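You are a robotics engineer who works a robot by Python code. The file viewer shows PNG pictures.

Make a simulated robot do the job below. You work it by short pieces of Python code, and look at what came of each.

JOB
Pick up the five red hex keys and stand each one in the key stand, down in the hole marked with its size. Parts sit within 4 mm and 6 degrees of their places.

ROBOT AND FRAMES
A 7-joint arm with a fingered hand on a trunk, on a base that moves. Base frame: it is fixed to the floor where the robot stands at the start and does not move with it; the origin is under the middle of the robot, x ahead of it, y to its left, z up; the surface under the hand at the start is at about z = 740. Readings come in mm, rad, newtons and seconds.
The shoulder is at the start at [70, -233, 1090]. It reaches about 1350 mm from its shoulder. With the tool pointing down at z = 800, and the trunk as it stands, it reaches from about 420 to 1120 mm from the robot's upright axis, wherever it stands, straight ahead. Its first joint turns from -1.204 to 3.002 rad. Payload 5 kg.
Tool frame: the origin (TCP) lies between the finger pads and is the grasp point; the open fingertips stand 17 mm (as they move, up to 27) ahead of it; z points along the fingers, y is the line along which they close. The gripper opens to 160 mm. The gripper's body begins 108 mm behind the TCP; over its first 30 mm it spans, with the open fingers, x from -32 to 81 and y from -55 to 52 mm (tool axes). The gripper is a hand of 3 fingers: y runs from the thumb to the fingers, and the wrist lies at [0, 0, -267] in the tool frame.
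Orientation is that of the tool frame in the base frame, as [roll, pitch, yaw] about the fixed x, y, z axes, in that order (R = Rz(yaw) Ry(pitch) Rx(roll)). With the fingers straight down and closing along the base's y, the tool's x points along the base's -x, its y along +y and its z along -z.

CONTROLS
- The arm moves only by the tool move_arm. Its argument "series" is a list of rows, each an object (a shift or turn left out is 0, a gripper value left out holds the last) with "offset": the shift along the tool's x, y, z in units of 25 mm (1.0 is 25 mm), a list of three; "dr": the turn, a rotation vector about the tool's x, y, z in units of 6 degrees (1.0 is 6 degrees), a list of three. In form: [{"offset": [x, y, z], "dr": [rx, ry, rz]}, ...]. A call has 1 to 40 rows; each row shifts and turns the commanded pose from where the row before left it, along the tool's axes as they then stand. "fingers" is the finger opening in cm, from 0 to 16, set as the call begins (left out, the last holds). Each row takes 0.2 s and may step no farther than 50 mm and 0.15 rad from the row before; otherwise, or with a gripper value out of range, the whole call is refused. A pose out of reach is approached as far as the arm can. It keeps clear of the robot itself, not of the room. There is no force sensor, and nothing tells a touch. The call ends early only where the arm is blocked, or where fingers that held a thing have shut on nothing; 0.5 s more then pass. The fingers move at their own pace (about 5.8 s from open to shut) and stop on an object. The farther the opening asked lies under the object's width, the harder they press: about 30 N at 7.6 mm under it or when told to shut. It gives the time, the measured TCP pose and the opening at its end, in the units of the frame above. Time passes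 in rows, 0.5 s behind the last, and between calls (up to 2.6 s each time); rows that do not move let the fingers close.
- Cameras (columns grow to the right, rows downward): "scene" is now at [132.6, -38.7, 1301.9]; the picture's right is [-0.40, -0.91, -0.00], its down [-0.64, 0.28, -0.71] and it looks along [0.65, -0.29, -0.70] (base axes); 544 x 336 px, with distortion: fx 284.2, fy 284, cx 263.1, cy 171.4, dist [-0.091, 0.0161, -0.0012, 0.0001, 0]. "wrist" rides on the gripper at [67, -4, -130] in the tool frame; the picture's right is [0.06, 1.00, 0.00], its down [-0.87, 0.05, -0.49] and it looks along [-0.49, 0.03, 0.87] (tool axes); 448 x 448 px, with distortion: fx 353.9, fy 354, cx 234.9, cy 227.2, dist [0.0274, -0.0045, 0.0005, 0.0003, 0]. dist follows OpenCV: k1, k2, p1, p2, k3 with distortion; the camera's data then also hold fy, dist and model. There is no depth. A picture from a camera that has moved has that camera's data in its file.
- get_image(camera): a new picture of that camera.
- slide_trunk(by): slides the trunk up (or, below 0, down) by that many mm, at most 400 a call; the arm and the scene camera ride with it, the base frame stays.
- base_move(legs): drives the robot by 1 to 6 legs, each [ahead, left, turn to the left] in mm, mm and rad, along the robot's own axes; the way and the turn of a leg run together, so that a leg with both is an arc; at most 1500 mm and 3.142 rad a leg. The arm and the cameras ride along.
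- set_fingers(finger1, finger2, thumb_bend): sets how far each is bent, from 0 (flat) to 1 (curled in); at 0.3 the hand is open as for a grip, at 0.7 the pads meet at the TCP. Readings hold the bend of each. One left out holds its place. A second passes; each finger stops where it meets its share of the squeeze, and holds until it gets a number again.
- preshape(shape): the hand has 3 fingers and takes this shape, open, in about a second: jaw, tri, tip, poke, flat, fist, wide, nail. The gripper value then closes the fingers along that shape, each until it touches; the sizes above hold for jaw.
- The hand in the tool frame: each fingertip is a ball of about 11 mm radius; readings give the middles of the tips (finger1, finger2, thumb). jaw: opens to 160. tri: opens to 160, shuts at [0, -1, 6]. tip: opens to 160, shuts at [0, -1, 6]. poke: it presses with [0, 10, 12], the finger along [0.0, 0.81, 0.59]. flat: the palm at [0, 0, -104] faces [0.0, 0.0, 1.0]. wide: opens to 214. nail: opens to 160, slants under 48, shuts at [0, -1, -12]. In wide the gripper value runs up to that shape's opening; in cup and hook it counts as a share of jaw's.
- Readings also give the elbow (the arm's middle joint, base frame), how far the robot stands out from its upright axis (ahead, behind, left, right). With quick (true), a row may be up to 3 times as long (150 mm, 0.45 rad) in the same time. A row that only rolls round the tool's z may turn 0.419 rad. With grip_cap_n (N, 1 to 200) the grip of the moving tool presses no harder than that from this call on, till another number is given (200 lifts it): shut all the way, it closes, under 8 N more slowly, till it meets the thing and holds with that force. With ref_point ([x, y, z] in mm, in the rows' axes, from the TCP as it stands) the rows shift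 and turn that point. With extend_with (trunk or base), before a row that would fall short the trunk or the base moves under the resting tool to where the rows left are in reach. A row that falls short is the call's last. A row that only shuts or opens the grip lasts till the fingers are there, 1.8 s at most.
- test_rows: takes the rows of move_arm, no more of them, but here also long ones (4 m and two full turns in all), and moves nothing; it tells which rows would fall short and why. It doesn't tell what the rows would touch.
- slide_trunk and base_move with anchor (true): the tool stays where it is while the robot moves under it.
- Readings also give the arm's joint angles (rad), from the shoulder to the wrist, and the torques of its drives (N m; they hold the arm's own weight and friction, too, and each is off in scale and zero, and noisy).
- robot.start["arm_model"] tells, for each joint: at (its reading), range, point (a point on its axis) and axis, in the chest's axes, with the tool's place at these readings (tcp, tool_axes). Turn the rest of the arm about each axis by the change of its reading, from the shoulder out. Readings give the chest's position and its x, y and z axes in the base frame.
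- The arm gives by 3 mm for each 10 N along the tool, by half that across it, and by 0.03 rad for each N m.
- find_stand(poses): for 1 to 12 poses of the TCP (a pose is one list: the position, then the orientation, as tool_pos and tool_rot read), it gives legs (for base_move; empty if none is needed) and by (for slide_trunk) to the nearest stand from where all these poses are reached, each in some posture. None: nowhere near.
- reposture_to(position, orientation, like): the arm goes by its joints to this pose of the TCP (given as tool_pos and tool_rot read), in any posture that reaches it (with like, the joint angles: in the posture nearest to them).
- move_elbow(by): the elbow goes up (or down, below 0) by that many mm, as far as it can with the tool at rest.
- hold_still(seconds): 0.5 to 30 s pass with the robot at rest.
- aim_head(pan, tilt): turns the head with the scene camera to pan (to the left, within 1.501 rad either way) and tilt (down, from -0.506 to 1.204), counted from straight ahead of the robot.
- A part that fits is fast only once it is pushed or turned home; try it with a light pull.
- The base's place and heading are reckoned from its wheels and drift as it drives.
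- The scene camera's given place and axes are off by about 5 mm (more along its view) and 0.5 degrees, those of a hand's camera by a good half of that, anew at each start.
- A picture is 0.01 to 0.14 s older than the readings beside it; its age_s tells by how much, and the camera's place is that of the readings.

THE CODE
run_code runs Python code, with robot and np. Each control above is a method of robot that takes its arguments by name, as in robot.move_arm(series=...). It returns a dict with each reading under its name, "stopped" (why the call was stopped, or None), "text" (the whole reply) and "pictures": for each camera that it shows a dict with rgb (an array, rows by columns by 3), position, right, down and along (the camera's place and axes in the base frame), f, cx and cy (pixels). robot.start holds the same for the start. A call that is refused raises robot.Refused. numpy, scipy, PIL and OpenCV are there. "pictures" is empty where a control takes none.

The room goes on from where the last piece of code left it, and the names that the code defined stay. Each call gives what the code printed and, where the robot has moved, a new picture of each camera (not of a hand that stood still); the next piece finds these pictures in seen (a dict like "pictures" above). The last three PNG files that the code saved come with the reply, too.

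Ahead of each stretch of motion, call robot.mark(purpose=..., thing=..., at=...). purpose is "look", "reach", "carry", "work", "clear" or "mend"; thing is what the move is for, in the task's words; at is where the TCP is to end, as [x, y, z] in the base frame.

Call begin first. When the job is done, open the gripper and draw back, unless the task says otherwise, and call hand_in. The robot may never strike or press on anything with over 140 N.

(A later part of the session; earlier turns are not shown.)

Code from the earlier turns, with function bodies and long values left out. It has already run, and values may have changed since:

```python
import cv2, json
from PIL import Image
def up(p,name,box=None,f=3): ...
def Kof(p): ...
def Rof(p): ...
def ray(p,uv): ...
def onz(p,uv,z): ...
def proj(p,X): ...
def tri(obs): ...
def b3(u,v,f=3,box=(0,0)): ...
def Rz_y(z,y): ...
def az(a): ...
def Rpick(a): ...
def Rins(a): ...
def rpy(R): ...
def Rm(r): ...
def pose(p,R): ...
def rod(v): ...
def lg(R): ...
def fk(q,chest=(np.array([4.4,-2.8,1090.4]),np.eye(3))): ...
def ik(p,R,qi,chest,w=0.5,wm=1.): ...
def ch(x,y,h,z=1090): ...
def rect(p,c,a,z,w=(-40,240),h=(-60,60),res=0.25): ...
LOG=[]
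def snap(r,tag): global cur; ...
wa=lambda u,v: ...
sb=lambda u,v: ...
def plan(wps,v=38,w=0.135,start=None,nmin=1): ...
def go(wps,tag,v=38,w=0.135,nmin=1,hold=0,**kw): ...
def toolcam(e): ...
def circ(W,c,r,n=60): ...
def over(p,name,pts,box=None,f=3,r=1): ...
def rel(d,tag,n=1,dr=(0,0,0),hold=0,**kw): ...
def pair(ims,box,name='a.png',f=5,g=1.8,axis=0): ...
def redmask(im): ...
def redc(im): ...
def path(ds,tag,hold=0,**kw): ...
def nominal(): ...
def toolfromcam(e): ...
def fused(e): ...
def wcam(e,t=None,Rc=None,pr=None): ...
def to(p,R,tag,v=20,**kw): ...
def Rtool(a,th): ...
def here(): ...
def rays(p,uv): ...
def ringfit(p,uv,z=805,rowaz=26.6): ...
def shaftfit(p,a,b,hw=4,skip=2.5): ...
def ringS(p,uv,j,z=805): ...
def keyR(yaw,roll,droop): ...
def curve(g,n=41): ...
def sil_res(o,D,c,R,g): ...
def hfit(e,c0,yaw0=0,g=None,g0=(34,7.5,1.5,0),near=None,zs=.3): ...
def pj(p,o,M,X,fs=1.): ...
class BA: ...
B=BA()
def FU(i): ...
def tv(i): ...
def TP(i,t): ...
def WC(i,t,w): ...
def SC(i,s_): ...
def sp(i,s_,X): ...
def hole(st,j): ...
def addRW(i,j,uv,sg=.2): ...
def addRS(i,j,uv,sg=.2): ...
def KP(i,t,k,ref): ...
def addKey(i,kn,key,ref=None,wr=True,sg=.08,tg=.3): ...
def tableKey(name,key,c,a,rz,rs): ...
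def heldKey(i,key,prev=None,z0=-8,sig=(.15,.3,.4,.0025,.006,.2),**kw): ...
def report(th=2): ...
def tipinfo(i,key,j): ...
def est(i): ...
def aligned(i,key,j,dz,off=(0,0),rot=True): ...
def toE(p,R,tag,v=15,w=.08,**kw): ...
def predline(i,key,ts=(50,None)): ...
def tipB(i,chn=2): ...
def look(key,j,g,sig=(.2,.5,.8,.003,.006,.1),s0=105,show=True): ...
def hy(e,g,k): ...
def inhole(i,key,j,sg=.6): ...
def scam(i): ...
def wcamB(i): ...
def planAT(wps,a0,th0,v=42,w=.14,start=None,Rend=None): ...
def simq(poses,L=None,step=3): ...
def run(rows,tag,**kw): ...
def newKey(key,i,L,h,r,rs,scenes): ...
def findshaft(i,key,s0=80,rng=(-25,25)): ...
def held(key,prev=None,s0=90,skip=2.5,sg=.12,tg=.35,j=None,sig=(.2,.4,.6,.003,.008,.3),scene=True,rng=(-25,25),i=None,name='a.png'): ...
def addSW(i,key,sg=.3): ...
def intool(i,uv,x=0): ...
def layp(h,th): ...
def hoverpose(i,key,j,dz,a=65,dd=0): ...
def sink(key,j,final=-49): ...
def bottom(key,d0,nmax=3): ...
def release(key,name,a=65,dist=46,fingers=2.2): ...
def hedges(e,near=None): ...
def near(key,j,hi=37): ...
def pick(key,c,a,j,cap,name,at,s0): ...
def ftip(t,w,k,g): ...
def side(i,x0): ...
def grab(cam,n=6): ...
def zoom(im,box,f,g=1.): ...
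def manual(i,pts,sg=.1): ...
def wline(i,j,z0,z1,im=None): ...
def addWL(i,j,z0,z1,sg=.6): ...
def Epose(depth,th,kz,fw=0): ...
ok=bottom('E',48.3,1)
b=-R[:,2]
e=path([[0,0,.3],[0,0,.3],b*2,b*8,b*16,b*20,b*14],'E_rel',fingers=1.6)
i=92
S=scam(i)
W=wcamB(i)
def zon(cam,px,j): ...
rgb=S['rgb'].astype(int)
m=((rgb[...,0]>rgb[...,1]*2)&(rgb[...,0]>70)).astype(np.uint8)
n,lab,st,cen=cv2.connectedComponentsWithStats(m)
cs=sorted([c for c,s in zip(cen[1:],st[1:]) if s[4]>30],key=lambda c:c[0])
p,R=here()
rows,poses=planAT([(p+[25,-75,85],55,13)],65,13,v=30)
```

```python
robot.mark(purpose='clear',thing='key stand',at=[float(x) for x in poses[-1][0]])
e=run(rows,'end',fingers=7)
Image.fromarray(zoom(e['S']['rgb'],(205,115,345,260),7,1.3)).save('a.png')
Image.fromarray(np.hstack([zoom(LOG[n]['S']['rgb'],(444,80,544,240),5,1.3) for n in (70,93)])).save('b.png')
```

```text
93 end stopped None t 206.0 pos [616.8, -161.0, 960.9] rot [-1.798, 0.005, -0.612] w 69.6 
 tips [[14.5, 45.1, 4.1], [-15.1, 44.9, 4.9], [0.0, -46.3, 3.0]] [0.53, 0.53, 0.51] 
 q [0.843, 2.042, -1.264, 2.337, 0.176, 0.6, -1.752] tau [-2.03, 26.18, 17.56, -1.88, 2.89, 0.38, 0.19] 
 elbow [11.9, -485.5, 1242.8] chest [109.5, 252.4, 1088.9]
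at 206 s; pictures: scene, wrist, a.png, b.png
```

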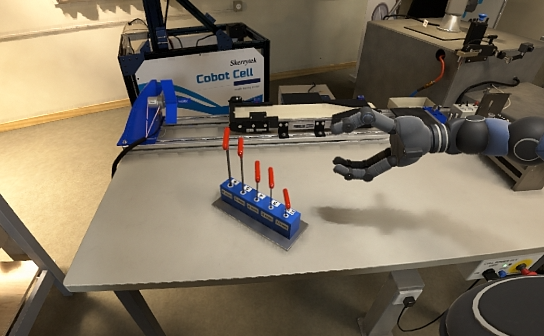

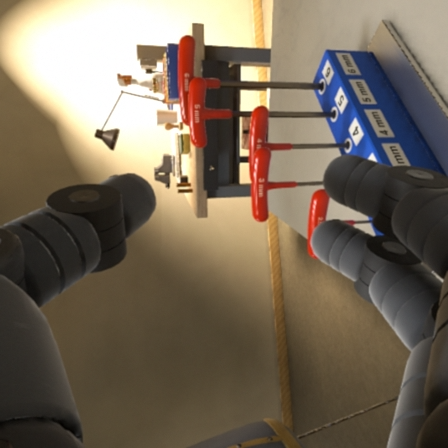

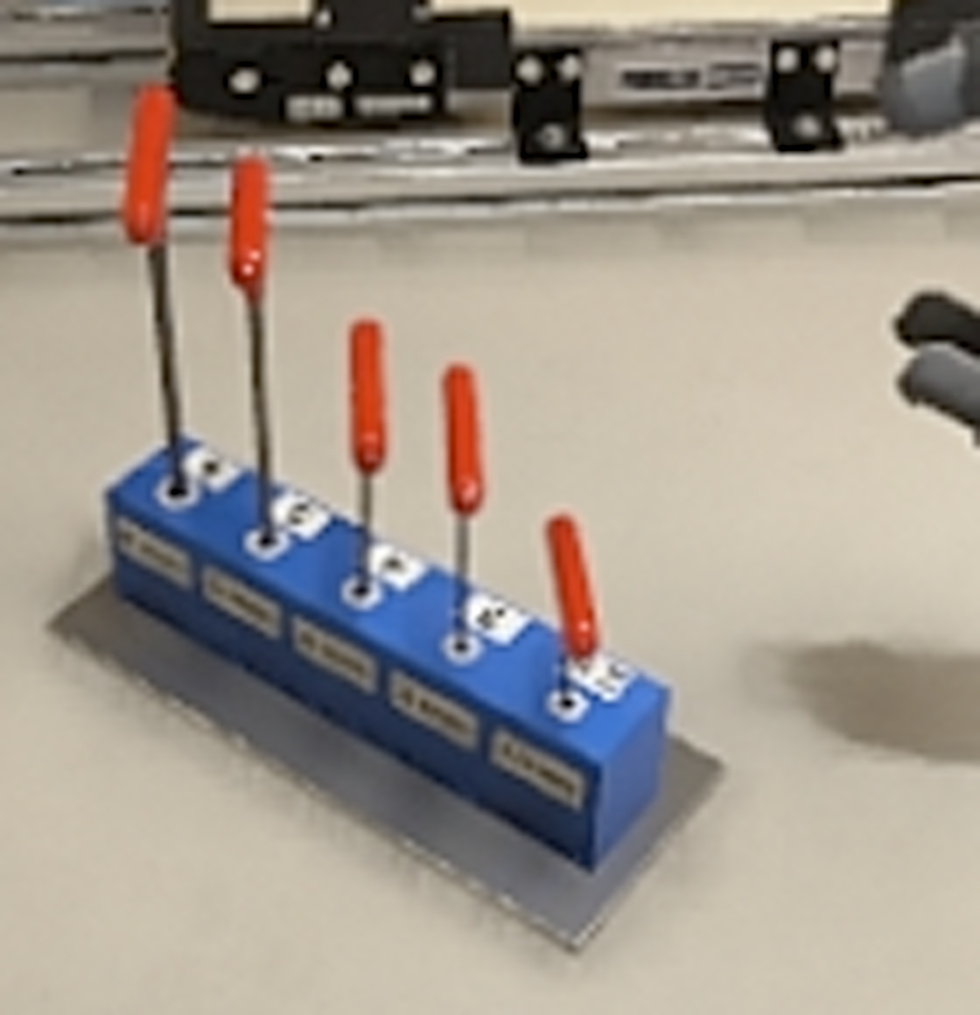

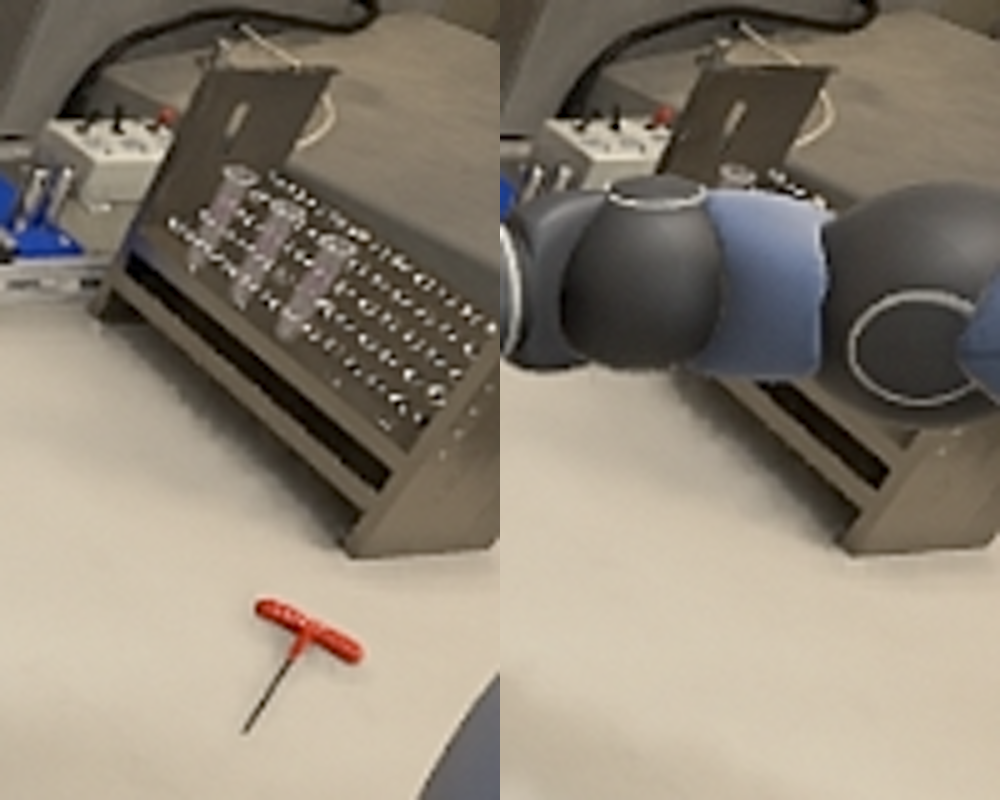

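Request:
hand_in()

```text
Handed in.
```

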